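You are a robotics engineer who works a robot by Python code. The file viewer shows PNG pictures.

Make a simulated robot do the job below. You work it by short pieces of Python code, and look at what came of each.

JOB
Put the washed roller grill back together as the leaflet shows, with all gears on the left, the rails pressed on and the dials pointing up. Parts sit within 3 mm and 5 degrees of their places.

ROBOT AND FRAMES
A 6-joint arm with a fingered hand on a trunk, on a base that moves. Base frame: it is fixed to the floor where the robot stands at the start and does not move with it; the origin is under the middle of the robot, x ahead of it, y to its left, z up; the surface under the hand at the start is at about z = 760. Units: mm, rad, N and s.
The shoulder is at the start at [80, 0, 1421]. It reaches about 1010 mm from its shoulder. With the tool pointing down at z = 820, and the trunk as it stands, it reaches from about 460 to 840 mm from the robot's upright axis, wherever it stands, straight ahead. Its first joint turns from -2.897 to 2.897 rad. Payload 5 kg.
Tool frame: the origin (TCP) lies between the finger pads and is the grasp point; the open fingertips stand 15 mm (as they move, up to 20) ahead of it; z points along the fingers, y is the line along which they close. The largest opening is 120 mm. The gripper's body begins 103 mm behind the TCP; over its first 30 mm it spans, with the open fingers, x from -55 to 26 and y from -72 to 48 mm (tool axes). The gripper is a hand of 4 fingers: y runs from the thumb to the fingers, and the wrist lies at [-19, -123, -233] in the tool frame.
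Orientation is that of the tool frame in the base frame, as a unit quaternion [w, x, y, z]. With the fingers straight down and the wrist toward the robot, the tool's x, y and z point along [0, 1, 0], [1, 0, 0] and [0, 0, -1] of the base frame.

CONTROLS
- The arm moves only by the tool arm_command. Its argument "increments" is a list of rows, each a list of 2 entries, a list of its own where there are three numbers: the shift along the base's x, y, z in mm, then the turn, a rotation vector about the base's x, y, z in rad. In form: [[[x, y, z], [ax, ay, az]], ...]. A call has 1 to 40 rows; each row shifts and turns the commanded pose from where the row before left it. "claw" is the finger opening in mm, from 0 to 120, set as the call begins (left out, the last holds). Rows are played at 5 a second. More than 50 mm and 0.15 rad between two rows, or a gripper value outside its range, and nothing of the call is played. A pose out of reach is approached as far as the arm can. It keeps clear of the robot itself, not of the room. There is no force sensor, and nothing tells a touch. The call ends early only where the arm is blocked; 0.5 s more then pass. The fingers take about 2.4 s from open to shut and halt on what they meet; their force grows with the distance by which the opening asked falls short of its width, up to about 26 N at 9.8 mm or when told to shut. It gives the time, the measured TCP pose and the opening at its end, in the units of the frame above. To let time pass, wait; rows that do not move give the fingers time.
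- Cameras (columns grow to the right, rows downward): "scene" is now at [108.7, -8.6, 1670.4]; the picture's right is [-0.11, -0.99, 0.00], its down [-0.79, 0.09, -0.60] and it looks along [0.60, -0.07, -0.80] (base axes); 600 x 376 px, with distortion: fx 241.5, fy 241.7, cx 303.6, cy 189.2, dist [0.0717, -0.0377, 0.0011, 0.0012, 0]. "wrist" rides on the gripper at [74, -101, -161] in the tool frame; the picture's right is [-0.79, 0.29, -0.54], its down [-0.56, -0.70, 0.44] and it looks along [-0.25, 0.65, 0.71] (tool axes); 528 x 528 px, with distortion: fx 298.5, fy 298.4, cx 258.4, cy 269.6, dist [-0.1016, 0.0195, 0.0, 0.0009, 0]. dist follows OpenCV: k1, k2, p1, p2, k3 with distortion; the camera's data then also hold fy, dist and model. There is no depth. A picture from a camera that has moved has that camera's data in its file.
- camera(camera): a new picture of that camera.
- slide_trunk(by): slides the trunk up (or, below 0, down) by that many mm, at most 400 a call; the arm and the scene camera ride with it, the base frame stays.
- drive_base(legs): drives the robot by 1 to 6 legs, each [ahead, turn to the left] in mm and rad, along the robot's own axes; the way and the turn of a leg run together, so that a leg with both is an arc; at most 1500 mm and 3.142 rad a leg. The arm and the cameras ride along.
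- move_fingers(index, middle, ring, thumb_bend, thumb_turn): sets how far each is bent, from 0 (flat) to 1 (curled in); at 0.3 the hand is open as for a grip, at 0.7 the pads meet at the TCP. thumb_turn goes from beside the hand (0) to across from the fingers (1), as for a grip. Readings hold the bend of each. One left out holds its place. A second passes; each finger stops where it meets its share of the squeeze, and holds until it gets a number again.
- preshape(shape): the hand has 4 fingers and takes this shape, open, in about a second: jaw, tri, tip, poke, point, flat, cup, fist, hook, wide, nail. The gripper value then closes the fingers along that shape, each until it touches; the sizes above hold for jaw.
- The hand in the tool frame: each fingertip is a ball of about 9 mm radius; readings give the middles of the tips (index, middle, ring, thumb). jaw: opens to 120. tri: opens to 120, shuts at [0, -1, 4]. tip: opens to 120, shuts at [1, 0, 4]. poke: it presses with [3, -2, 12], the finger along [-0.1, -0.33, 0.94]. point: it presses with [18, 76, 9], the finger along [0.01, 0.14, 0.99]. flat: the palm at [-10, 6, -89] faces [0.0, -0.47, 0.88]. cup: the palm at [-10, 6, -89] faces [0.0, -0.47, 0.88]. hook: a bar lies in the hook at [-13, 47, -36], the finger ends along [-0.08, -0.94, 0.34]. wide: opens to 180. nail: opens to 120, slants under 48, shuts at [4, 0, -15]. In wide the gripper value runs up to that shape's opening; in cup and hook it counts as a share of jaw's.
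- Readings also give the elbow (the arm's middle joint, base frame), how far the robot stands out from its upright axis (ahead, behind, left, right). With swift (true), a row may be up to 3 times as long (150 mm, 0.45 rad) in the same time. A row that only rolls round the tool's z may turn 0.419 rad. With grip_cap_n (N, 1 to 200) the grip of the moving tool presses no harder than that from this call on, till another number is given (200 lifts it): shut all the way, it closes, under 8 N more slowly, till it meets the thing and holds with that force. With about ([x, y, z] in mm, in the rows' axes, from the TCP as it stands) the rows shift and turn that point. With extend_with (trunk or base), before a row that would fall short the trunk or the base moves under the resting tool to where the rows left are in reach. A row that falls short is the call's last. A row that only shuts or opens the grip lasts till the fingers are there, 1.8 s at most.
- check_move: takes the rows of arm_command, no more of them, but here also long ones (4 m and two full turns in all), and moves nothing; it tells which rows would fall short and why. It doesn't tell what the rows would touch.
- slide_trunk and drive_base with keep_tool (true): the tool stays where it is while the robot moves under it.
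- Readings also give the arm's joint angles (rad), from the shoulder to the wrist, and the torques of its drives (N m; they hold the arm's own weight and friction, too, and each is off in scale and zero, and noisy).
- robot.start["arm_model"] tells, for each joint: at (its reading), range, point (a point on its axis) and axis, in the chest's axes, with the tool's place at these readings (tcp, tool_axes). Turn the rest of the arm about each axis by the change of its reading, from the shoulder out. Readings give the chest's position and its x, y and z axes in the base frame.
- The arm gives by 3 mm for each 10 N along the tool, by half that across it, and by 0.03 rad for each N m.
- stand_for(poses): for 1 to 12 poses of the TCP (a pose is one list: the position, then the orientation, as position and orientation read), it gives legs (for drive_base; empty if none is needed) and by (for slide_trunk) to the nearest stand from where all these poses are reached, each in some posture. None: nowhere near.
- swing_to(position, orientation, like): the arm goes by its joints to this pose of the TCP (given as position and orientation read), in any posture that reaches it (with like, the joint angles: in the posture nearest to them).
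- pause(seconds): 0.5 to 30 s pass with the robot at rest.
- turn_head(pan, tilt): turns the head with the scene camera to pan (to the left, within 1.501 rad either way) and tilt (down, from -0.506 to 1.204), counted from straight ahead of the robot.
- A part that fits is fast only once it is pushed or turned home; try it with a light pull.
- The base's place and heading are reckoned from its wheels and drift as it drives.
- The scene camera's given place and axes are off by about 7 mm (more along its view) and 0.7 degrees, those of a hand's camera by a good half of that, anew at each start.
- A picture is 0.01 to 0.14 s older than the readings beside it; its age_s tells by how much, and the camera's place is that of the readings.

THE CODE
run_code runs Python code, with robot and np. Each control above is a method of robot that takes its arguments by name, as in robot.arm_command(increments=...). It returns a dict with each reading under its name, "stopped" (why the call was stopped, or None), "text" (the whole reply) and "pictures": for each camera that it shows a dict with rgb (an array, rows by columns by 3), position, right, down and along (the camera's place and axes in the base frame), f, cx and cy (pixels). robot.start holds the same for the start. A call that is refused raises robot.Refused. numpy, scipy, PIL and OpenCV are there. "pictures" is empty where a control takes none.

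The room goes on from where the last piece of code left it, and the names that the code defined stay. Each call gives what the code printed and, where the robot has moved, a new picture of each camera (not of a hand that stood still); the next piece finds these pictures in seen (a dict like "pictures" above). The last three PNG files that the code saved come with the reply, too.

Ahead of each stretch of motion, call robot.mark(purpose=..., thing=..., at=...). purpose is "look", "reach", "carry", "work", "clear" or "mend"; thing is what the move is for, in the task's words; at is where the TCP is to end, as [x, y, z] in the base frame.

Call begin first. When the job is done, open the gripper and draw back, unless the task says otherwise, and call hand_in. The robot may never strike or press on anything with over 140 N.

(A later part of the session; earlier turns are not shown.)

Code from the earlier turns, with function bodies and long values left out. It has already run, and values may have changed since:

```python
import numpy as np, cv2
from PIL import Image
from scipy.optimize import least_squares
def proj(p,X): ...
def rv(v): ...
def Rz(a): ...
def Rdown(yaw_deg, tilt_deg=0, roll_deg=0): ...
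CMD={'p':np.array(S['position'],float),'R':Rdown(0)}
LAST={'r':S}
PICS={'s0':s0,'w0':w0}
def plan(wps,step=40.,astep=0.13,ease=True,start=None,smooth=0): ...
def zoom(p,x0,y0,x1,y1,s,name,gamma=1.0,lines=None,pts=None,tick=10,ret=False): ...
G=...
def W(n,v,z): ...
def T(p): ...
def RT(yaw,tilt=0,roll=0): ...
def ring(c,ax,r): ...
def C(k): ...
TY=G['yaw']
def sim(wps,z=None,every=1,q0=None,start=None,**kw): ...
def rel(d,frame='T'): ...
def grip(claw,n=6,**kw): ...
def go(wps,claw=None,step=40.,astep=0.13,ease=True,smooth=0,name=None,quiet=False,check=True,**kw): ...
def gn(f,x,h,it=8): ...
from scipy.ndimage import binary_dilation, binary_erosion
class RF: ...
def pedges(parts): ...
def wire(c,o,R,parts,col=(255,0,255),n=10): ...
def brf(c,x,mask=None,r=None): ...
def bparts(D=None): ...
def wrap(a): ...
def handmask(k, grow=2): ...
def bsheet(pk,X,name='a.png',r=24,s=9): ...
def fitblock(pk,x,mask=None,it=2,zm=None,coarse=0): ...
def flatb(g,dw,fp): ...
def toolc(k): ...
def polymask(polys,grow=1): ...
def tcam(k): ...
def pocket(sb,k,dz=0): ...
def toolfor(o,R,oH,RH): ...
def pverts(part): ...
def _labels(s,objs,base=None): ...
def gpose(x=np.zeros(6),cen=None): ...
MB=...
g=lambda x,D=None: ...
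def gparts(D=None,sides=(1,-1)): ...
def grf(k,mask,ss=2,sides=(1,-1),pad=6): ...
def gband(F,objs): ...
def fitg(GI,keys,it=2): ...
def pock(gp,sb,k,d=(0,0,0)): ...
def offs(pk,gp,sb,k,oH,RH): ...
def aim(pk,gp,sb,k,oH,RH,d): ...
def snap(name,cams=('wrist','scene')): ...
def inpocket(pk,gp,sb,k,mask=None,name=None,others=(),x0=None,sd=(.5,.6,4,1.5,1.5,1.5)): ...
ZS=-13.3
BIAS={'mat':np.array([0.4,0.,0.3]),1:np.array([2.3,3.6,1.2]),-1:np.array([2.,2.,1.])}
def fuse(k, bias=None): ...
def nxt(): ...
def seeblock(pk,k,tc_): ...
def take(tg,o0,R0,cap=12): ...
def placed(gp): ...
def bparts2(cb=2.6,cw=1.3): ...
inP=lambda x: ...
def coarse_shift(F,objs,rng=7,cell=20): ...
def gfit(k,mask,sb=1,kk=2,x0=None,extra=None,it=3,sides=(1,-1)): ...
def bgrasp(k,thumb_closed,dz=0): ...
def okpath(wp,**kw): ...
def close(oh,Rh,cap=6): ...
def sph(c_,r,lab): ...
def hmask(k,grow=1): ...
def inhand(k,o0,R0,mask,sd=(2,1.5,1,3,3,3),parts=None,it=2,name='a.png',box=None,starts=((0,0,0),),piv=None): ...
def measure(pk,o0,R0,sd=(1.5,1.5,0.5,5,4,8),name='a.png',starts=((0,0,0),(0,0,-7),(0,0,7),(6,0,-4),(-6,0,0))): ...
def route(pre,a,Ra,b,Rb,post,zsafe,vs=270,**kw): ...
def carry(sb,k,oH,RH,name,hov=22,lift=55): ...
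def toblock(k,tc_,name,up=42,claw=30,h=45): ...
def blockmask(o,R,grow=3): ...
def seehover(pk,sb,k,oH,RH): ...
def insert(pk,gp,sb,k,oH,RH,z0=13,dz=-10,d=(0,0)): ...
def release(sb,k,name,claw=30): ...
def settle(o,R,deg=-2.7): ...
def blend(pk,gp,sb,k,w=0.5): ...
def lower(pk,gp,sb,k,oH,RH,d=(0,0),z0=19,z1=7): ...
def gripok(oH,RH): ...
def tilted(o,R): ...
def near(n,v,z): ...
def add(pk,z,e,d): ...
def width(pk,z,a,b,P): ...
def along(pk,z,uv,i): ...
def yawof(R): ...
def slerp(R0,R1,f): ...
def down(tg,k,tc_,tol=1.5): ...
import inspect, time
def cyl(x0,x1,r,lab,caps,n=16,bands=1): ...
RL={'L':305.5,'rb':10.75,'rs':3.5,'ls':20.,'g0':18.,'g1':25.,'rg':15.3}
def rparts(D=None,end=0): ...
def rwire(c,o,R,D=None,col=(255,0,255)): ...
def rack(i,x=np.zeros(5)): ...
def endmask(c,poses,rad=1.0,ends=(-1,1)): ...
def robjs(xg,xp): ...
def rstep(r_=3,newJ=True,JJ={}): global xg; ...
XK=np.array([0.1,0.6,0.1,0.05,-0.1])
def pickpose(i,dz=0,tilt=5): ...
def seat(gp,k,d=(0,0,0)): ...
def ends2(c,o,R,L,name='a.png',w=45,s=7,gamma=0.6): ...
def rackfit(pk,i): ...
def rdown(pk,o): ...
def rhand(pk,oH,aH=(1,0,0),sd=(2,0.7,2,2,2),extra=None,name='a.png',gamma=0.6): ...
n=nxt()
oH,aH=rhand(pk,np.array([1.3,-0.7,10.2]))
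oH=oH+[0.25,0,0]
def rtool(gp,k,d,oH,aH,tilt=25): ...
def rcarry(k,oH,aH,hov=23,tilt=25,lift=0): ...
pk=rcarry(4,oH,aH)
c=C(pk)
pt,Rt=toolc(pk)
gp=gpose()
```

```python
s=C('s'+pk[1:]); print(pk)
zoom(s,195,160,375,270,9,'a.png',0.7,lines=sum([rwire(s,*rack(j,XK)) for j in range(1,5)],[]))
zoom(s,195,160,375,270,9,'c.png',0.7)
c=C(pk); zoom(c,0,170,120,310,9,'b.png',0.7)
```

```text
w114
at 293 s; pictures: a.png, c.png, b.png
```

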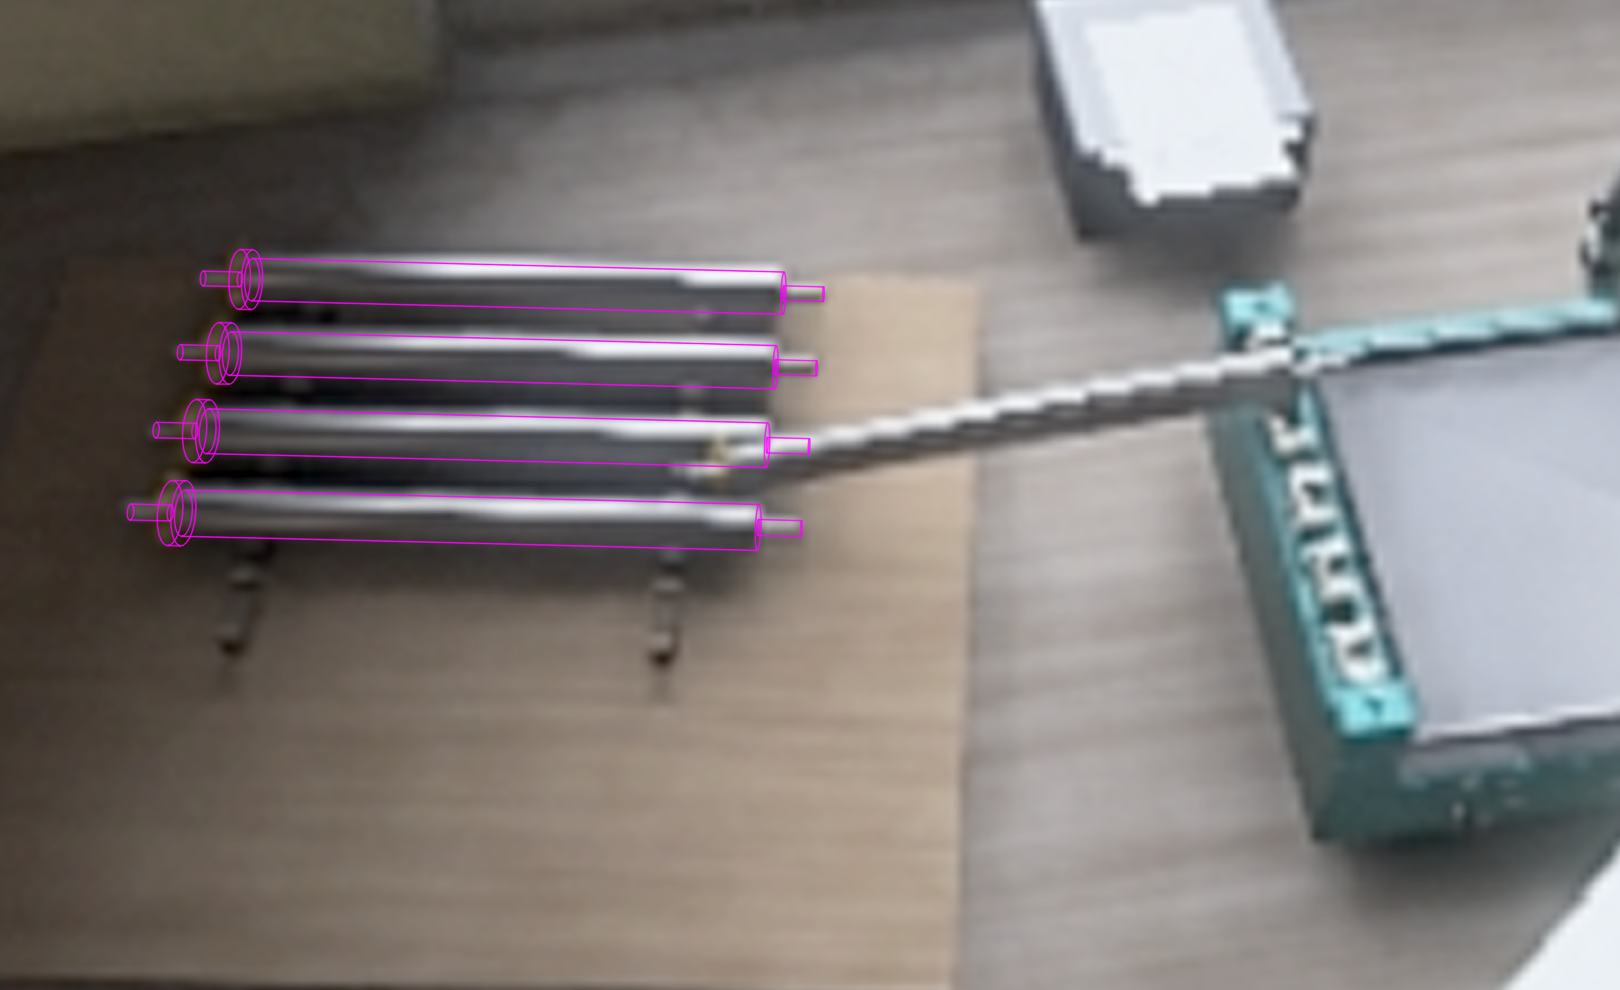

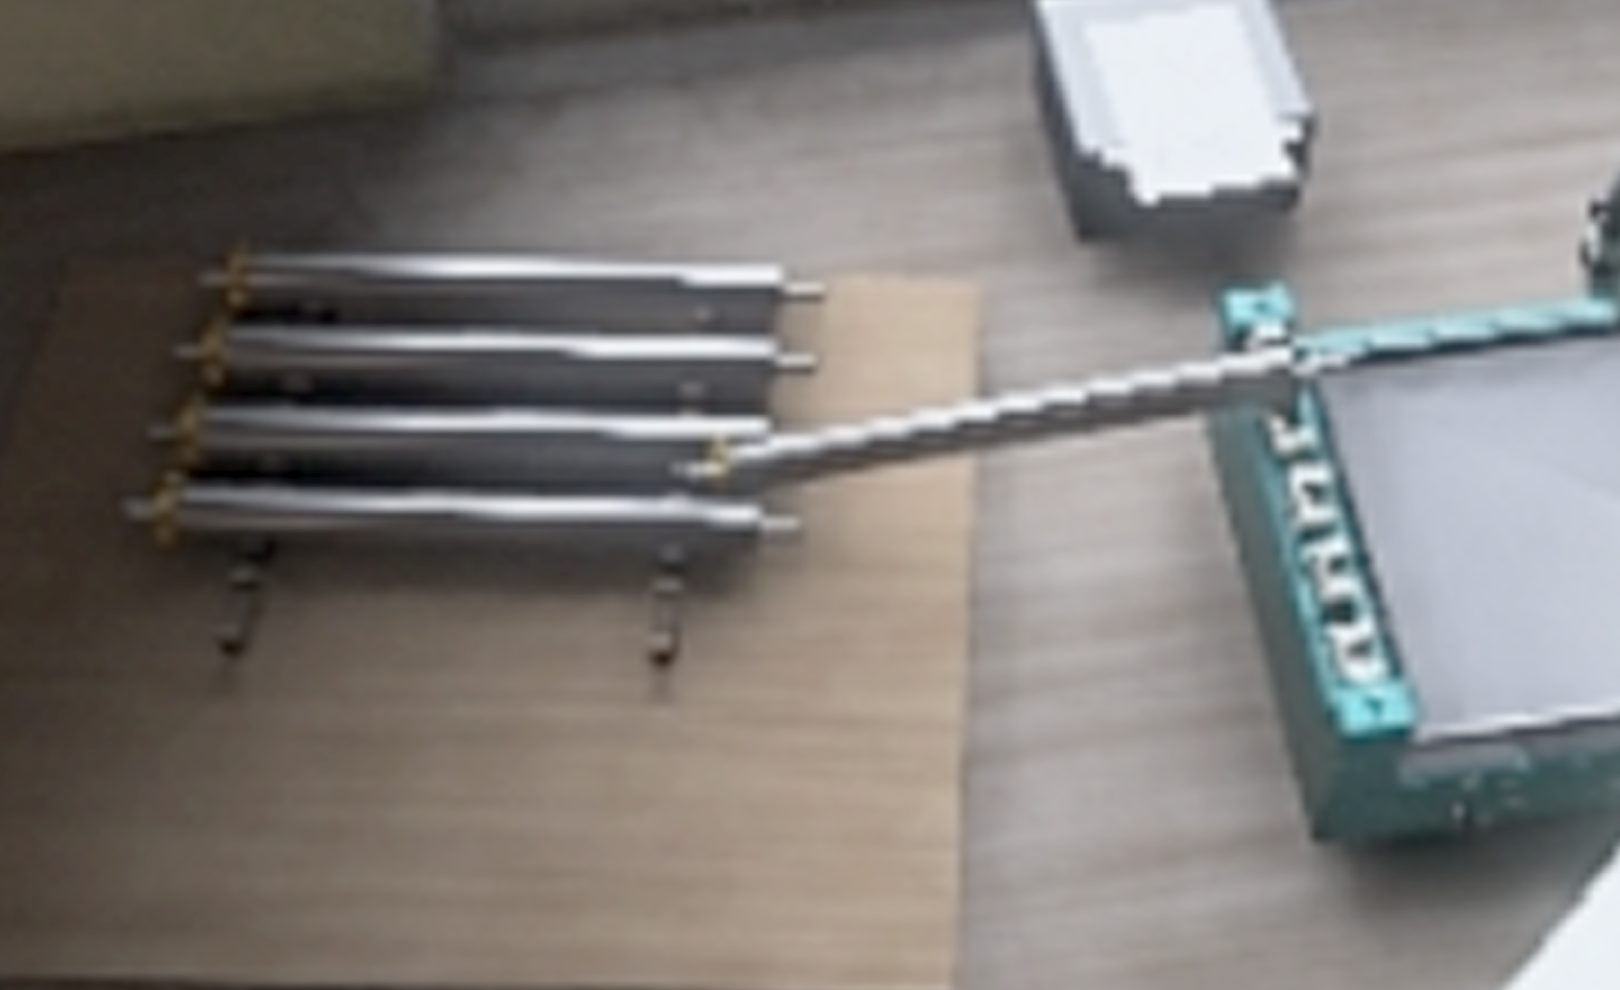

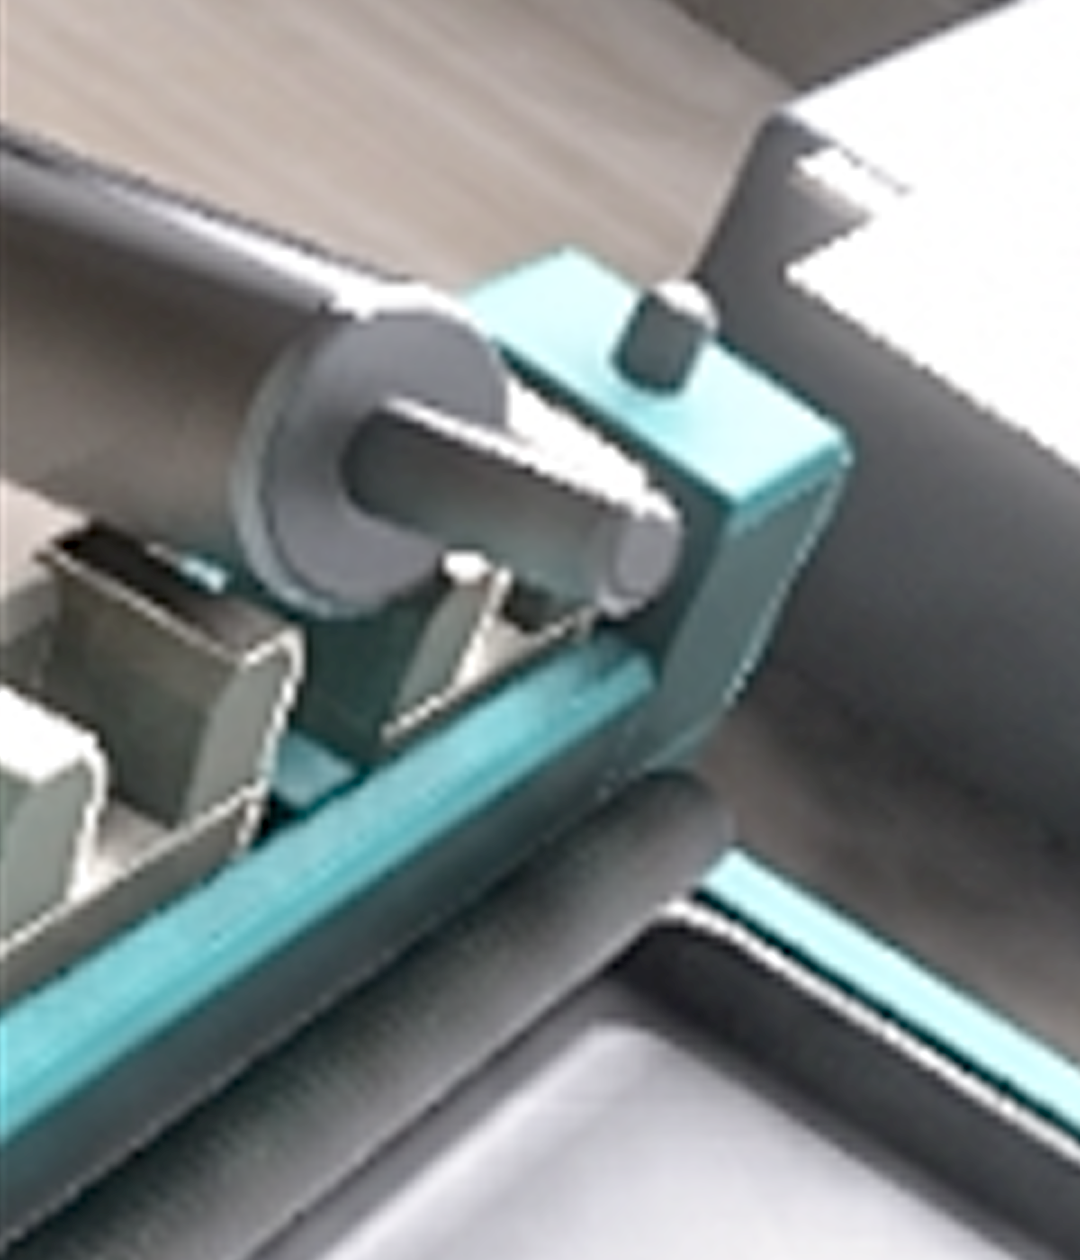

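```python
c=C('w114'); s=C('s114')
# first guess from clicked points
sL=np.array([195+680/9,160+468/9]); sR=np.array([195+1352/9,160+358/9]); wR=np.array([640/9,170+560/9]); wS=np.array([372/9,170+460/9])
def f(x):
    o=x[:3]; a=np.array([np.cos(x[4])*np.cos(x[3]),np.cos(x[4])*np.sin(x[3]),np.sin(x[4])]); h=RL['L']/2
    return np.r_[proj(s,o+a*h)[0]-sL,proj(s,o-a*h)[0]-sR,proj(c,o-a*h)[0]-wR,proj(c,o-a*(h-RL['ls']))[0]-wS,((o+a*(h-21))[2]-800)/3]
sol=least_squares(f,np.r_[W(785,305,845),TY+np.pi/2,-0.3]); x=sol.x; print(sol.fun.round(1),T(x[:3]),np.degrees(x[3]-TY)-90,np.degrees(x[4]))
FO=x[:3]; FR=Rz(x[3])@rv([0,-x[4],0]); print('ends',T(FO+FR[:,0]*152.7),T(FO-FR[:,0]*152.7))
def rmask(c,o,R,grow=3):
    P=[]; h=RL['L']/2
    for x0,x1,r in[(-h,-h+20,4),(h-24,h-18,16),(h-18,h,4)]+[(a,a+26.2,11) for a in -h+19.5+26.2*np.arange(10)]:
        V=np.vstack([ring(o+R[:,0]*q,R[:,0],r) for q in(x0,x1)]); d=V-c['position']
        if ((d@c['along'])/np.linalg.norm(d,axis=1)).min()>0.5: P.append(cv2.convexHull(proj(c,V).astype(np.float32))[:,0])
    return polymask(P,grow)
gp=gfit('w114',MB&handmask('w114',2)&rmask(c,FO,FR),1,4,extra=placed)
Image.fromarray(np.hstack([zoom(c,0,170,120,330,6,'',0.7,lines=wire(c,*gp,gparts()[1:-2])+sum([wire(c,*q[:3],(255,255,0)) for q in placed(gp)[2:5]],[])+rwire(c,FO,FR,col=(0,255,0)),ret=True),zoom(c,310,368,430,528,6,'',0.7,lines=wire(c,*gp,gparts()[1:-2])+sum([wire(c,*q[:3],(255,0,0)) for q in placed(gp)[7:]],[]),ret=True)])).save('a.png')
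```

```text
[ 1.   0.5 -0.8  0.4 -0.8  0.1  0.9 -0.2  0.5] [774.12 307.57 847.41] -10.74275629525279 -20.35491125088628
ends [800.81 448.23 794.3 ] [747.44 166.91 900.53]
shift [-1. -5.] grill dx [ 0.58  1.74  2.88  0.27 -0.57  0.15] cost 0.324
at 293 s; pictures: a.png
```

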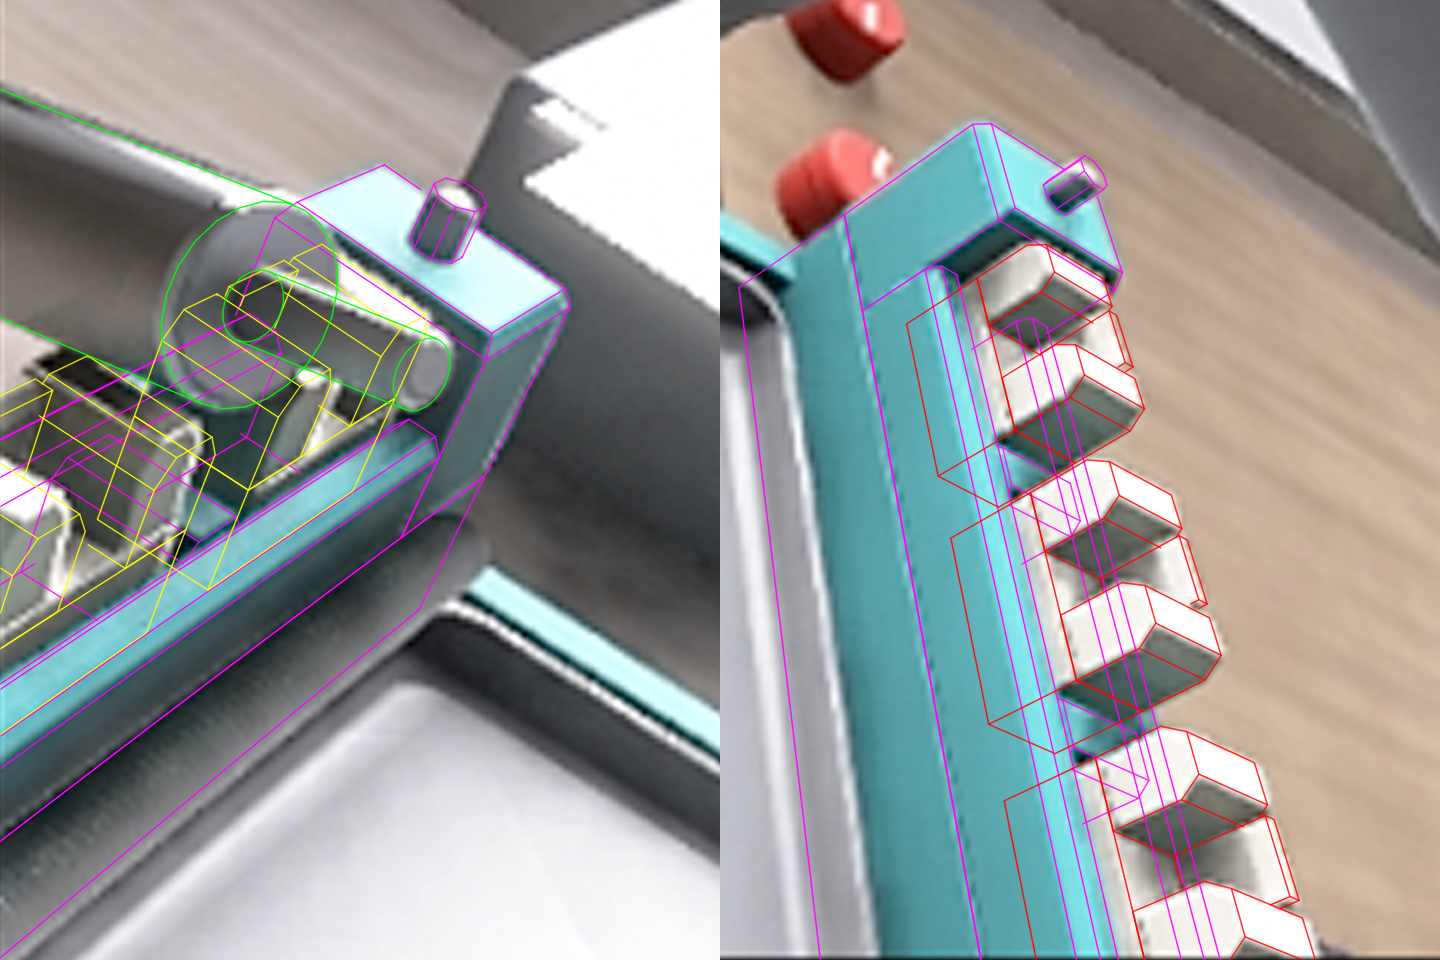

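```python
OHR=np.array([0,-0.7,3.2])
R0=RT(-10.7,8); Rg=rv(np.cross(R0[:,0],FR[:,0]))@R0; pg=FO-Rg@OHR-[0,1.5,1.5]; nz=-Rg[:,2]
robot.mark(purpose='mend',thing='roller 1 (slipped out of the grip)',at=pg.tolist())
Rs=CMD['R']; A=T(CMD['p'])
wp=[(W(A[0],A[1]+25,940),slerp(Rs,Rg,0.15)),(W(757,165,962),slerp(Rs,Rg,0.6)),(pg+nz*72-FR[:,0]*25,Rg),(pg+nz*42,Rg)]
sim(wp,step=40,smooth=1); n=nxt(); go(wp,claw=44,step=40,smooth=1,name=n); pk='w'+n; print(LAST['r']['fingertips'])
pt,Rt=toolc(pk); oT,aT=rhand(pk,Rt.T@(FO-pt),Rt.T@FR[:,0],sd=(3,3,3,1,1)); print(T(pt+Rt@oT))
```

```text
11 rows; max err 0.0 leaf 238 grill 106 elbow z 1003 qmin [-0.02  0.06  1.55 -0.4  -1.28 -0.95] qmax [ 0.83  0.29  2.04  0.8  -1.12  0.03] end [-0.02  0.06  1.9  -0.4  -1.21  0.03]
t 296.1 pos [826.3 131.9 887.7] err [-0.41  5.16 -0.38] aerr deg [ 0.19  0.36 -0.03] w 43.7 stop None
  q [-0.037, 0.059, 0.0, 1.904, -0.407, -1.227, 0.038] tq [1.37, 13.32, -0.59, 9.32, -0.6, 1.37, 0.22] chest [252.9, 359.3, 1406.9] elbow [391.3, 323.9, 1003.9]
[[10.6, 31.4, 4.8], [-11.1, 31.5, 4.3], [-32.6, -8.3, -65.2], [-0.6, -32.1, 2.9]]
in hand [-2.26  0.7  48.21] ends L [150.2  -0.2  49.2] R [-154.7    1.6   47.2] cost 1.2
[773.92 307.28 845.89]
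at 296 s; pictures: scene, wrist, a.png
```

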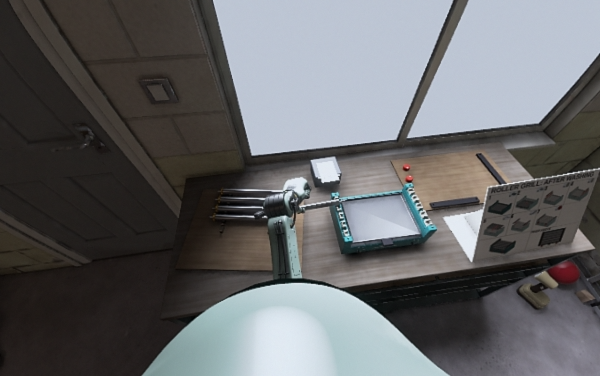

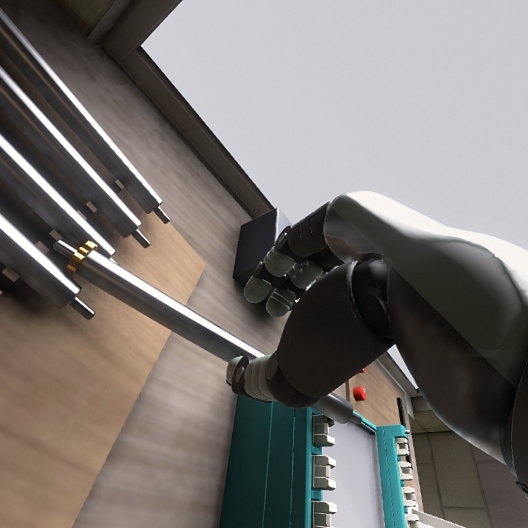

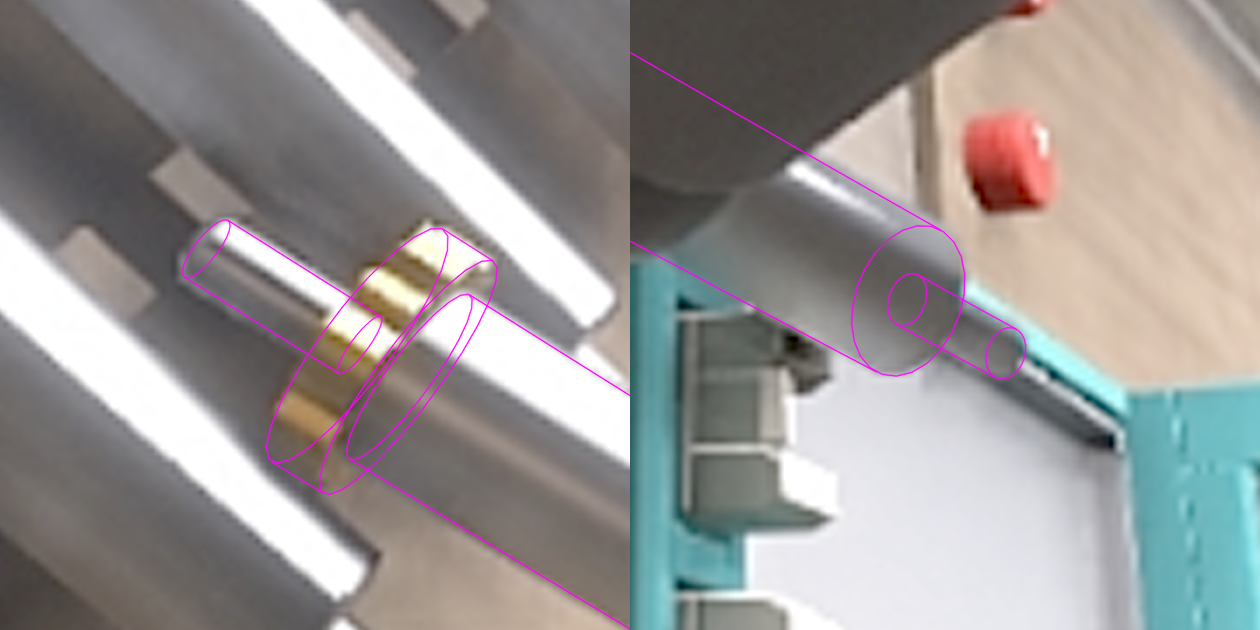

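```python
d=Rt@(oT-OHR+[1.8,0,-0.5]); p=CMD['p']+d; n=nxt(); go([(p+nz*25,None),(p,None)],claw=34,step=14,name=n); pk='w'+n; print(LAST['r']['fingertips'])
oT,aT=rhand(pk,OHR,aT,sd=(3,2,2,1,1))
```

```text
t 297.4 pos [828.  114.1 847.8] err [1.05 4.39 0.87] aerr deg [0.17 0.38 0.03] w 32.3 stop None
  q [0.009, 0.051, 0.0, 1.792, -0.393, -1.1, 0.045] tq [0.34, 13.66, -0.12, 9.94, -0.71, 1.35, 0.31] chest [253.0, 359.2, 1406.9] elbow [388.3, 320.5, 1001.6]
[[11.7, 25.0, 4.8], [-10.8, 25.6, 5.5], [-33.7, -7.9, -66.1], [0.7, -26.2, 3.6]]
in hand [-2.1  -2.38  1.93] ends L [150.4  -4.6   1. ] R [-154.6   -0.2    2.9] cost 1.05
at 297 s; pictures: scene, wrist, a.png
```

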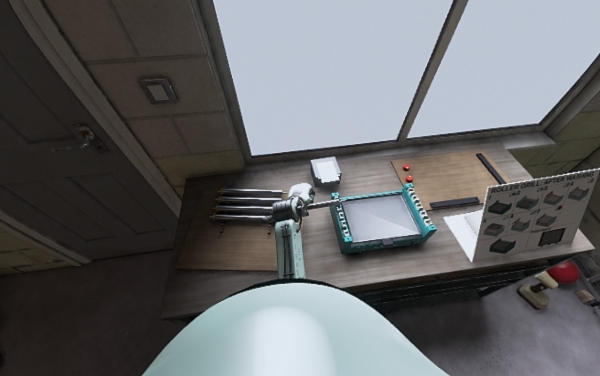

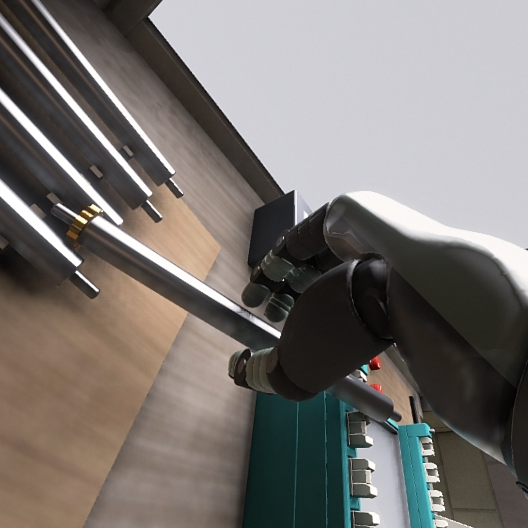

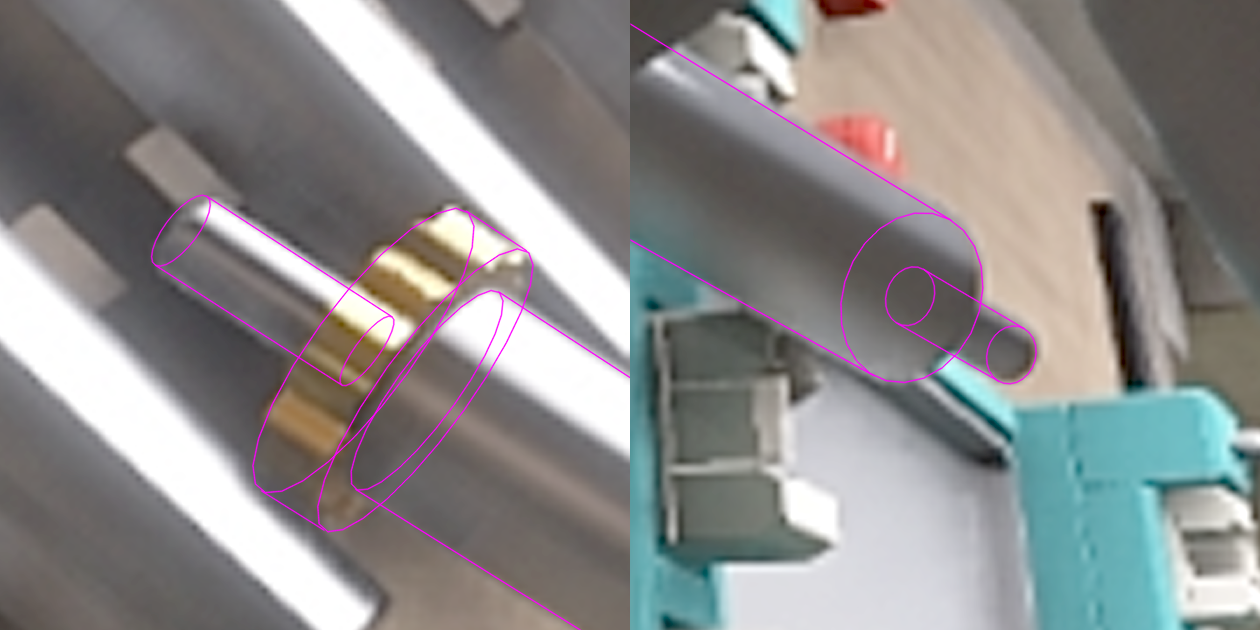

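```python
grip(0,1,grip_cap_n=16); 
if LAST['r']['width']>22: grip(0,1)
n=nxt(); go([(rel([0,0,7]),None),(rel([0,0,18]),None)],step=8,name=n); pk='w'+n; print(LAST['r']['fingertips'])
oH,aH=rhand(pk,np.array([-2,-1.2,3]),aT)
```

```text
t 298.7 pos [828.2 114.1 847.7] err [1.25 4.39 0.77] aerr deg [0.17 0.38 0.03] w 18.2 stop None
  q [0.009, 0.051, 0.0, 1.792, -0.393, -1.098, 0.045] tq [0.77, 13.34, -0.19, 9.99, -0.63, 1.32, 0.15] chest [253.1, 359.1, 1406.9] elbow [388.3, 320.5, 1001.6]
  tips [[11.2, 15.7, 4.7], [-11.0, 14.9, 4.9], [-33.4, -7.4, -67.3], [0.5, -22.2, 2.6]] bend [0.66, 0.66, 0.96, 0.61, 1.0]
t 299.8 pos [826.9 113.  866.4] err [-0.05  3.29  1.47] aerr deg [ 0.24  0.25 -0.11] w 17.3 stop None
  q [0.01, 0.059, 0.0, 1.836, -0.382, -1.145, 0.021] tq [0.34, 15.18, -0.52, 10.46, -0.82, 1.47, 0.26] chest [253.0, 359.1, 1406.9] elbow [389.4, 321.1, 1003.4]
[[11.4, 14.6, 4.4], [-10.1, 13.7, 4.9], [-33.3, -6.2, -76.6], [-0.3, -20.9, 3.6]]
in hand [-1.69 -2.34  2.22] ends L [150.8  -1.6   2.3] R [-154.2   -3.1    2.2] cost 0.89
at 300 s; pictures: scene, wrist, a.png
```

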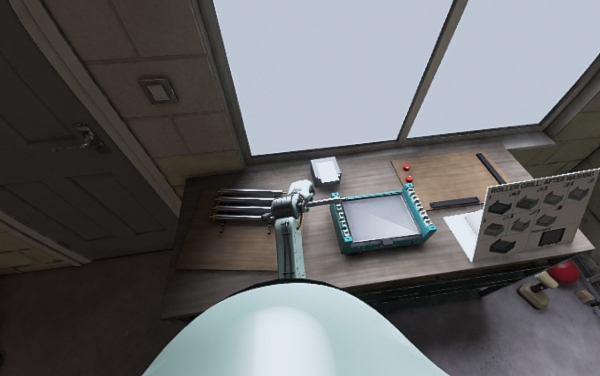

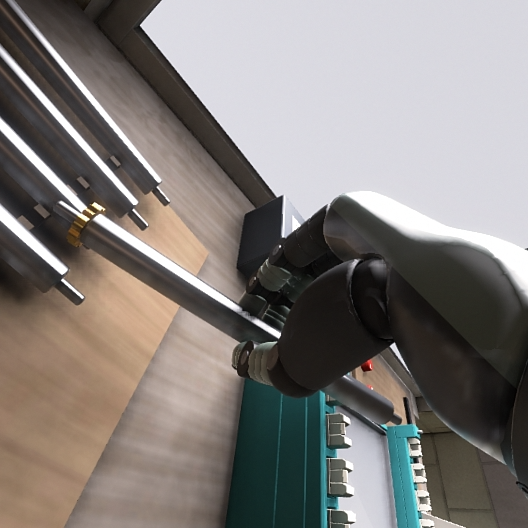

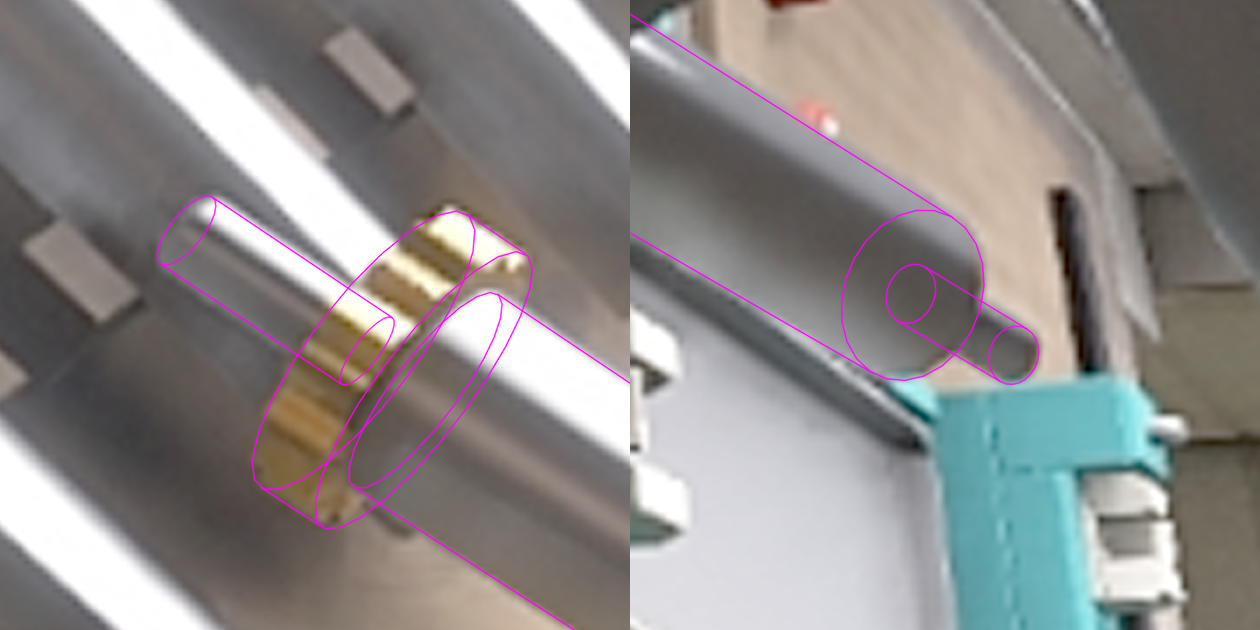

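```python
robot.mark(purpose='carry',thing='roller 1',at=seat(gpose(),4)[0].tolist())
p1,R1=rtool(gpose(),4,(0,0,0),oH,aH,15); A=T(CMD['p']); Rs=CMD['R']
n=nxt(); go([(W(A[0],A[1]-3,A[2]+28),slerp(Rs,R1,0.3)),(W(A[0]-3,A[1]-15,940),R1)],step=22,astep=0.09,smooth=1,name=n); pk='w'+n; print(LAST['r']['fingertips'])
oH,aH=rhand(pk,oH,aH)
```

```text
t 301.7 pos [821.4  99.8 942.6] err [0.97 3.93 2.6 ] aerr deg [ 0.31 -0.02 -0.07] w 17.5 stop None
  q [0.328, 0.066, 0.0, 2.018, 0.304, -1.229, -0.333] tq [1.12, 14.66, -0.36, 10.16, 0.67, 1.59, 0.26] chest [253.0, 359.1, 1406.9] elbow [382.3, 303.0, 1001.1]
[[11.4, 14.6, 4.4], [-10.1, 13.7, 4.9], [-32.8, -6.1, -78.2], [-0.3, -20.9, 3.6]]
in hand [-1.68 -2.18  2.07] ends L [150.8  -1.8   1.9] R [-154.2   -2.5    2.2] cost 0.82
at 302 s; pictures: scene, wrist, a.png
```

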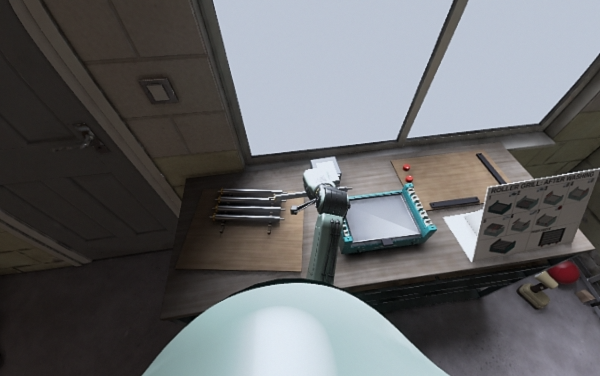

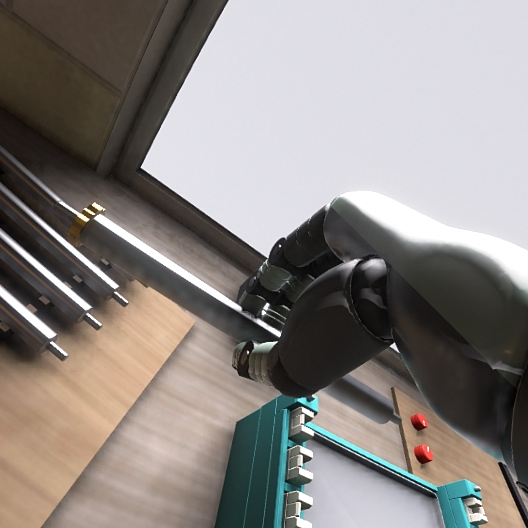

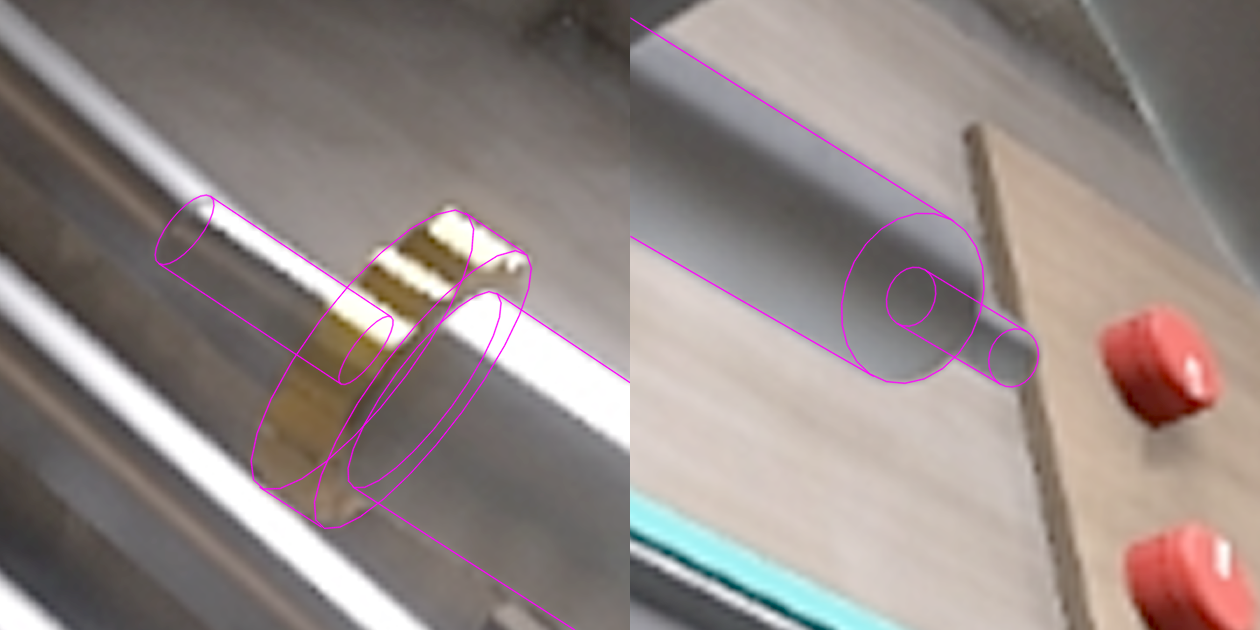

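```python
p,R=rtool(gpose(),4,(0,0,22),oH,aH,15); p=p-BIAS['r']; B=T(p)
n=nxt(); go([(W(B[0],B[1]+45,938),R),(p+[0,0,20],R),(p,R)],step=34,smooth=1,name=n); pk='w'+n; print(LAST['r']['fingertips'])
ROL=[]
def rsee(pk,k,oH,aH,it=3):
    c=C(pk); pt,Rt=toolc(pk); RH_=rv(np.cross([1,0,0],aH)); M=MB&handmask(pk,2)&rmask(c,pt+Rt@oH,Rt@RH_,4)
    for j in ROL: M&=rmask(c,*seat(gpose(),j),5)
    gp=gfit(pk,M,1,k,extra=placed,it=it); totool=lambda q:(Rt.T@(q[0]-pt),Rt.T@q[1],*q[2:])
    ex=[totool((*gp,gparts(),0))]+[totool(q) for q in placed(gp)]+[totool((*seat(gp,j),rparts(),50)) for j in ROL]
    o,a=rhand(pk,oH,aH,sd=(1,0.5,1.2,1,1),extra=ex,name=None); s0=seat(gp,k)[0]
    print('ends - seat  L',(gp[1].T@(pt+Rt@(o+a*151)-s0)-[0,151,0]).round(2),'R',(gp[1].T@(pt+Rt@(o-a*151)-s0)+[0,151,0]).round(2),'bias',((pt-PICS[pk]['cmd'][0])-(s0-seat(gpose(),k)[0])).round(1))
    Rw=Rt@rv(np.cross([1,0,0],a)); ends2(c,pt+Rt@o-[0,0,8],Rw,rwire(c,pt+Rt@o,Rw,col=(0,255,0))+sum([wire(c,*pock(gp,s_,k,(0,0,ZS)),bparts()) for s_ in(1,-1)],[]),w=50,s=8,gamma=0.7); return gp,o,a
gp,oH2,aH2=rsee(pk,4,oH,aH)
```

```text
t 304.0 pos [ 759.6 -146.8  891.1] err [1.53 3.3  0.18] aerr deg [ 0.16  0.23 -0.27] w 17.4 stop None
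  q [0.798, 0.374, 0.0, 1.438, 0.67, -1.194, -0.876] tq [0.79, 22.67, -0.25, 10.8, 1.38, 1.22, 0.25] chest [253.0, 358.9, 1406.9] elbow [418.3, 174.5, 1041.1]
[[11.4, 14.6, 4.4], [-10.1, 13.7, 4.9], [-32.8, -4.5, -78.4], [-0.3, -20.9, 3.6]]
shift [-1. -4.] grill dx [ 0.67  1.75  1.96  0.23 -0.27  0.17] cost 0.25
in hand [-2.21 -4.16  1.65] ends L [150.3  -6.1   0.1] R [-154.7   -2.3    3.2] cost 0.9
ends - seat  L [-6.24 -0.57 21.15] R [-3.08 -0.56 20.41] bias [-1.7  1.3  0.3]
at 304 s; pictures: scene, wrist, a.png
```

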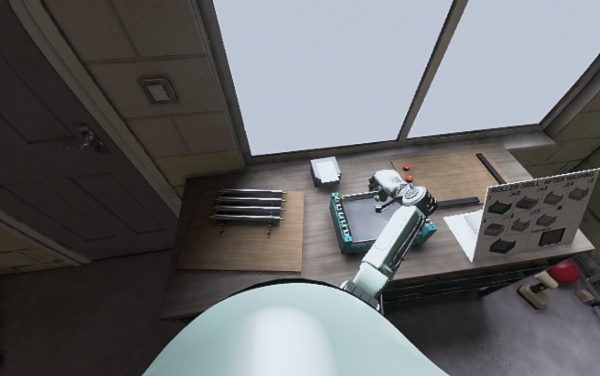

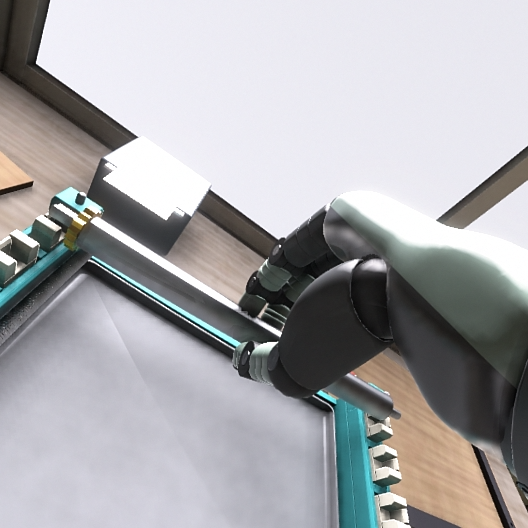

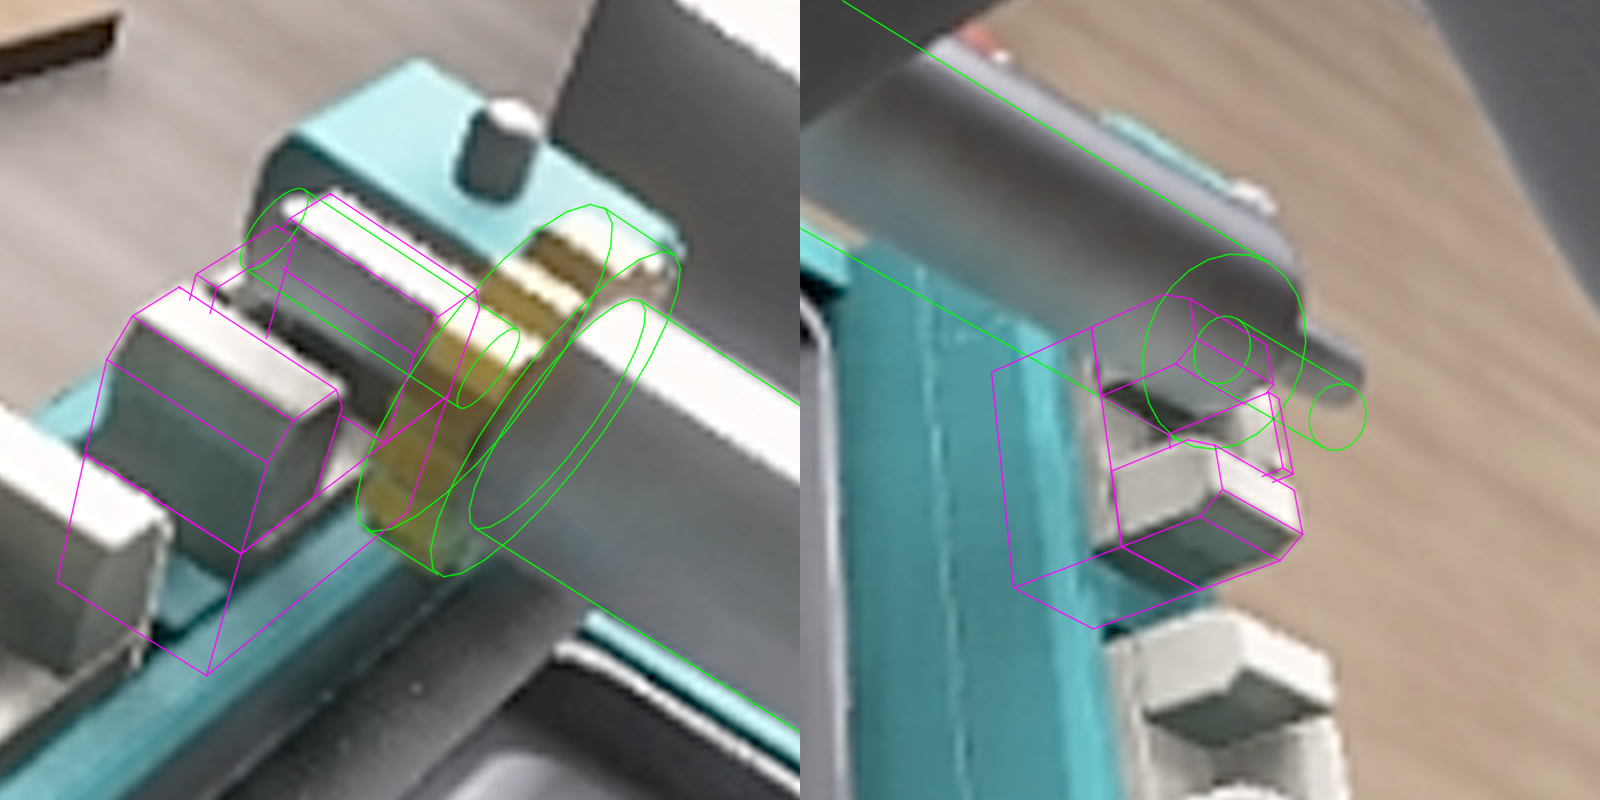

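```python
def rhand(pk,oH,aH=(1,0,0),sd=(2,0.7,2,2,2),extra=None,name='a.png',gamma=0.6,rng=9):
    tc=tcam(pk); aH=np.array(aH,float); R0=rv(np.cross([1,0,0],aH)); P=rparts(); sd=np.array(sd,float)
    pz=lambda x:(oH+x[:3],rv(np.radians([0,x[3],x[4]]))@R0); x=np.zeros(5); FF=[]; sh=[]; nv=np.array([0,0.85,-0.53])
    for e in(-1,1):
        M=endmask(tc,[pz(x)],ends=(e,)); M=binary_dilation(M,iterations=8)&handmask(pk,4); yy,xx=np.nonzero(M); F=RF(tc,[xx.min(),yy.min(),xx.max()+1,yy.max()+1],M,ss=3,sig=2.5)
        b=F.labels(extra) if extra else None; FF.append((F,b)); F.wt=F.m.copy(); F.sel=F.wt>0; S=np.arange(-rng,rng+.1,1.)
        cs=[np.sum(F.res([(oH+s_*nv,R0,P,100)],b,sc=0.03)**2) for s_ in S]; sh.append(S[int(np.argmin(cs))])
    t=(sh[1]-sh[0])/280*57.3; x[1:3]=np.mean(sh)*nv[1:]; x[3]=-t*nv[2]; x[4]=t*nv[1]
    g=lambda x:[(*pz(x),P,100)]; f=lambda x:np.concatenate([F.res(g(x),b,sc=0.03)*0.3 for F,b in FF]+[x/sd])
    for r_ in(3,2,2):
        for F,b in FF: F.band(g(x),b,r=r_,only=lambda l:l>100)
        x,cs=gn(f,x,[.3,.3,.3,.12,.12],5)
    o,R=pz(x); print('coarse',sh,'in hand',o.round(2),'ends L',(o+R[:,0]*152.5).round(1),'R',(o-R[:,0]*152.5).round(1),'cost',round(cs/sum(F.sel.sum() for F,b in FF),2))
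    if name: ends2(tc,o,R,rwire(tc,o,R),name,gamma=gamma)
    return o,R[:,0]
def rsee(pk,k,oH,aH,it=3,gp=None,sd=(1,0.4,1.2,2,2)):
    c=C(pk); pt,Rt=toolc(pk); RH_=rv(np.cross([1,0,0],aH)); M=MB&handmask(pk,2)&rmask(c,pt+Rt@oH,Rt@RH_,7)
    for j in ROL: M&=rmask(c,*seat(gpose(),j),5)
    gp=gp or gfit(pk,M,1,k,extra=placed,it=it); totool=lambda q:(Rt.T@(q[0]-pt),Rt.T@q[1],*q[2:])
    ex=[totool((*gp,gparts(),0))]+[totool(q) for q in placed(gp)]+[totool((*seat(gp,j),rparts(),50)) for j in ROL]
    o,a=rhand(pk,oH,aH,sd=sd,extra=ex,name=None); s0=seat(gp,k)[0]
    print('ends - seat  L',(gp[1].T@(pt+Rt@(o+a*151)-s0)-[0,151,0]).round(2),'R',(gp[1].T@(pt+Rt@(o-a*151)-s0)+[0,151,0]).round(2),'bias',((pt-PICS[pk]['cmd'][0])-(s0-seat(gpose(),k)[0])).round(1))
    Rw=Rt@rv(np.cross([1,0,0],a)); ends2(c,pt+Rt@o-[0,0,8],Rw,rwire(c,pt+Rt@o,Rw,col=(0,255,0))+sum([wire(c,*pock(gp,s_,k,(0,0,ZS)),bparts()) for s_ in(1,-1)],[]),w=50,s=8,gamma=0.7); return gp,o,a
t0=time.time(); gp,oH2,aH2=rsee(pk,4,oH,aH); print(time.time()-t0)
```

```text
shift [-1. -4.] grill dx [ 0.65  1.74  1.94  0.23 -0.23  0.17] cost 0.245
coarse [np.float64(-1.0), np.float64(-7.0)] in hand [ 0.8  -3.77  7.04] ends L [153.1  -3.7  14.7] R [-151.5   -3.8   -0.6] cost 0.97
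ends - seat  L [-0.37  2.19  7.72] R [-5.49  2.65 23.62] bias [-1.7  1.3  0.4]
45.051960468292236
at 304 s; pictures: a.png
```

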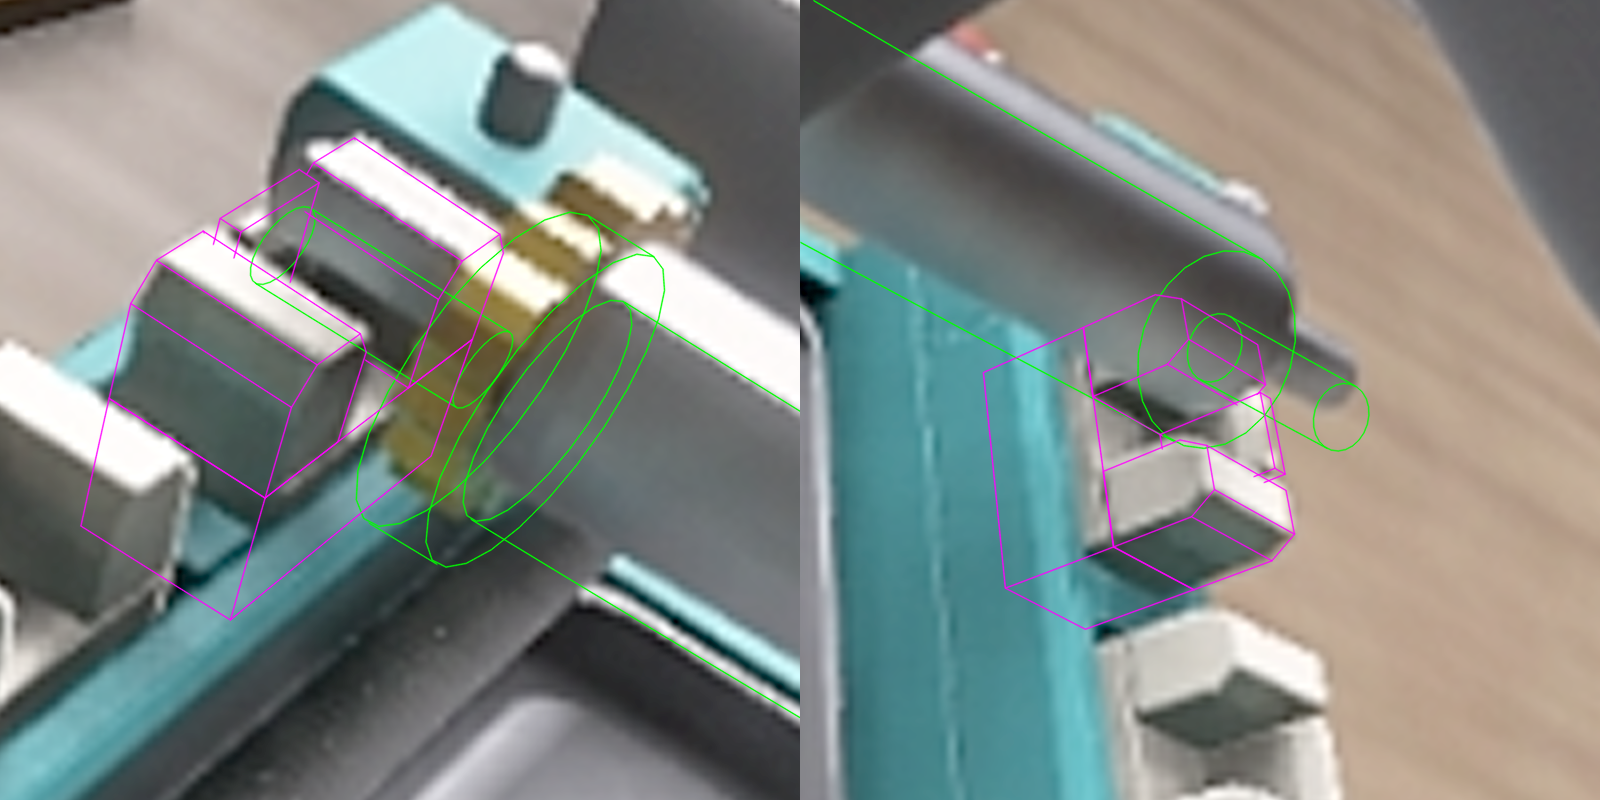

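```python
print(pk,oH,aH)
RH_=rv(np.cross([1,0,0],aH)); rows=[]
for k in ('w117','w118','w119'):
    tc=tcam(k); L=rwire(tc,oH,RH_,col=(0,255,0))
    rows.append(np.hstack([zoom(tc,40,190,120,255,8,'',0.7,lines=L,ret=True),zoom(tc,340,370,420,435,8,'',0.7,lines=L,ret=True)]))
Image.fromarray(np.vstack(rows)).save('a.png')
```

```text
w119 [-1.68 -2.18  2.07] [ 1.  0. -0.]
at 304 s; pictures: a.png
```

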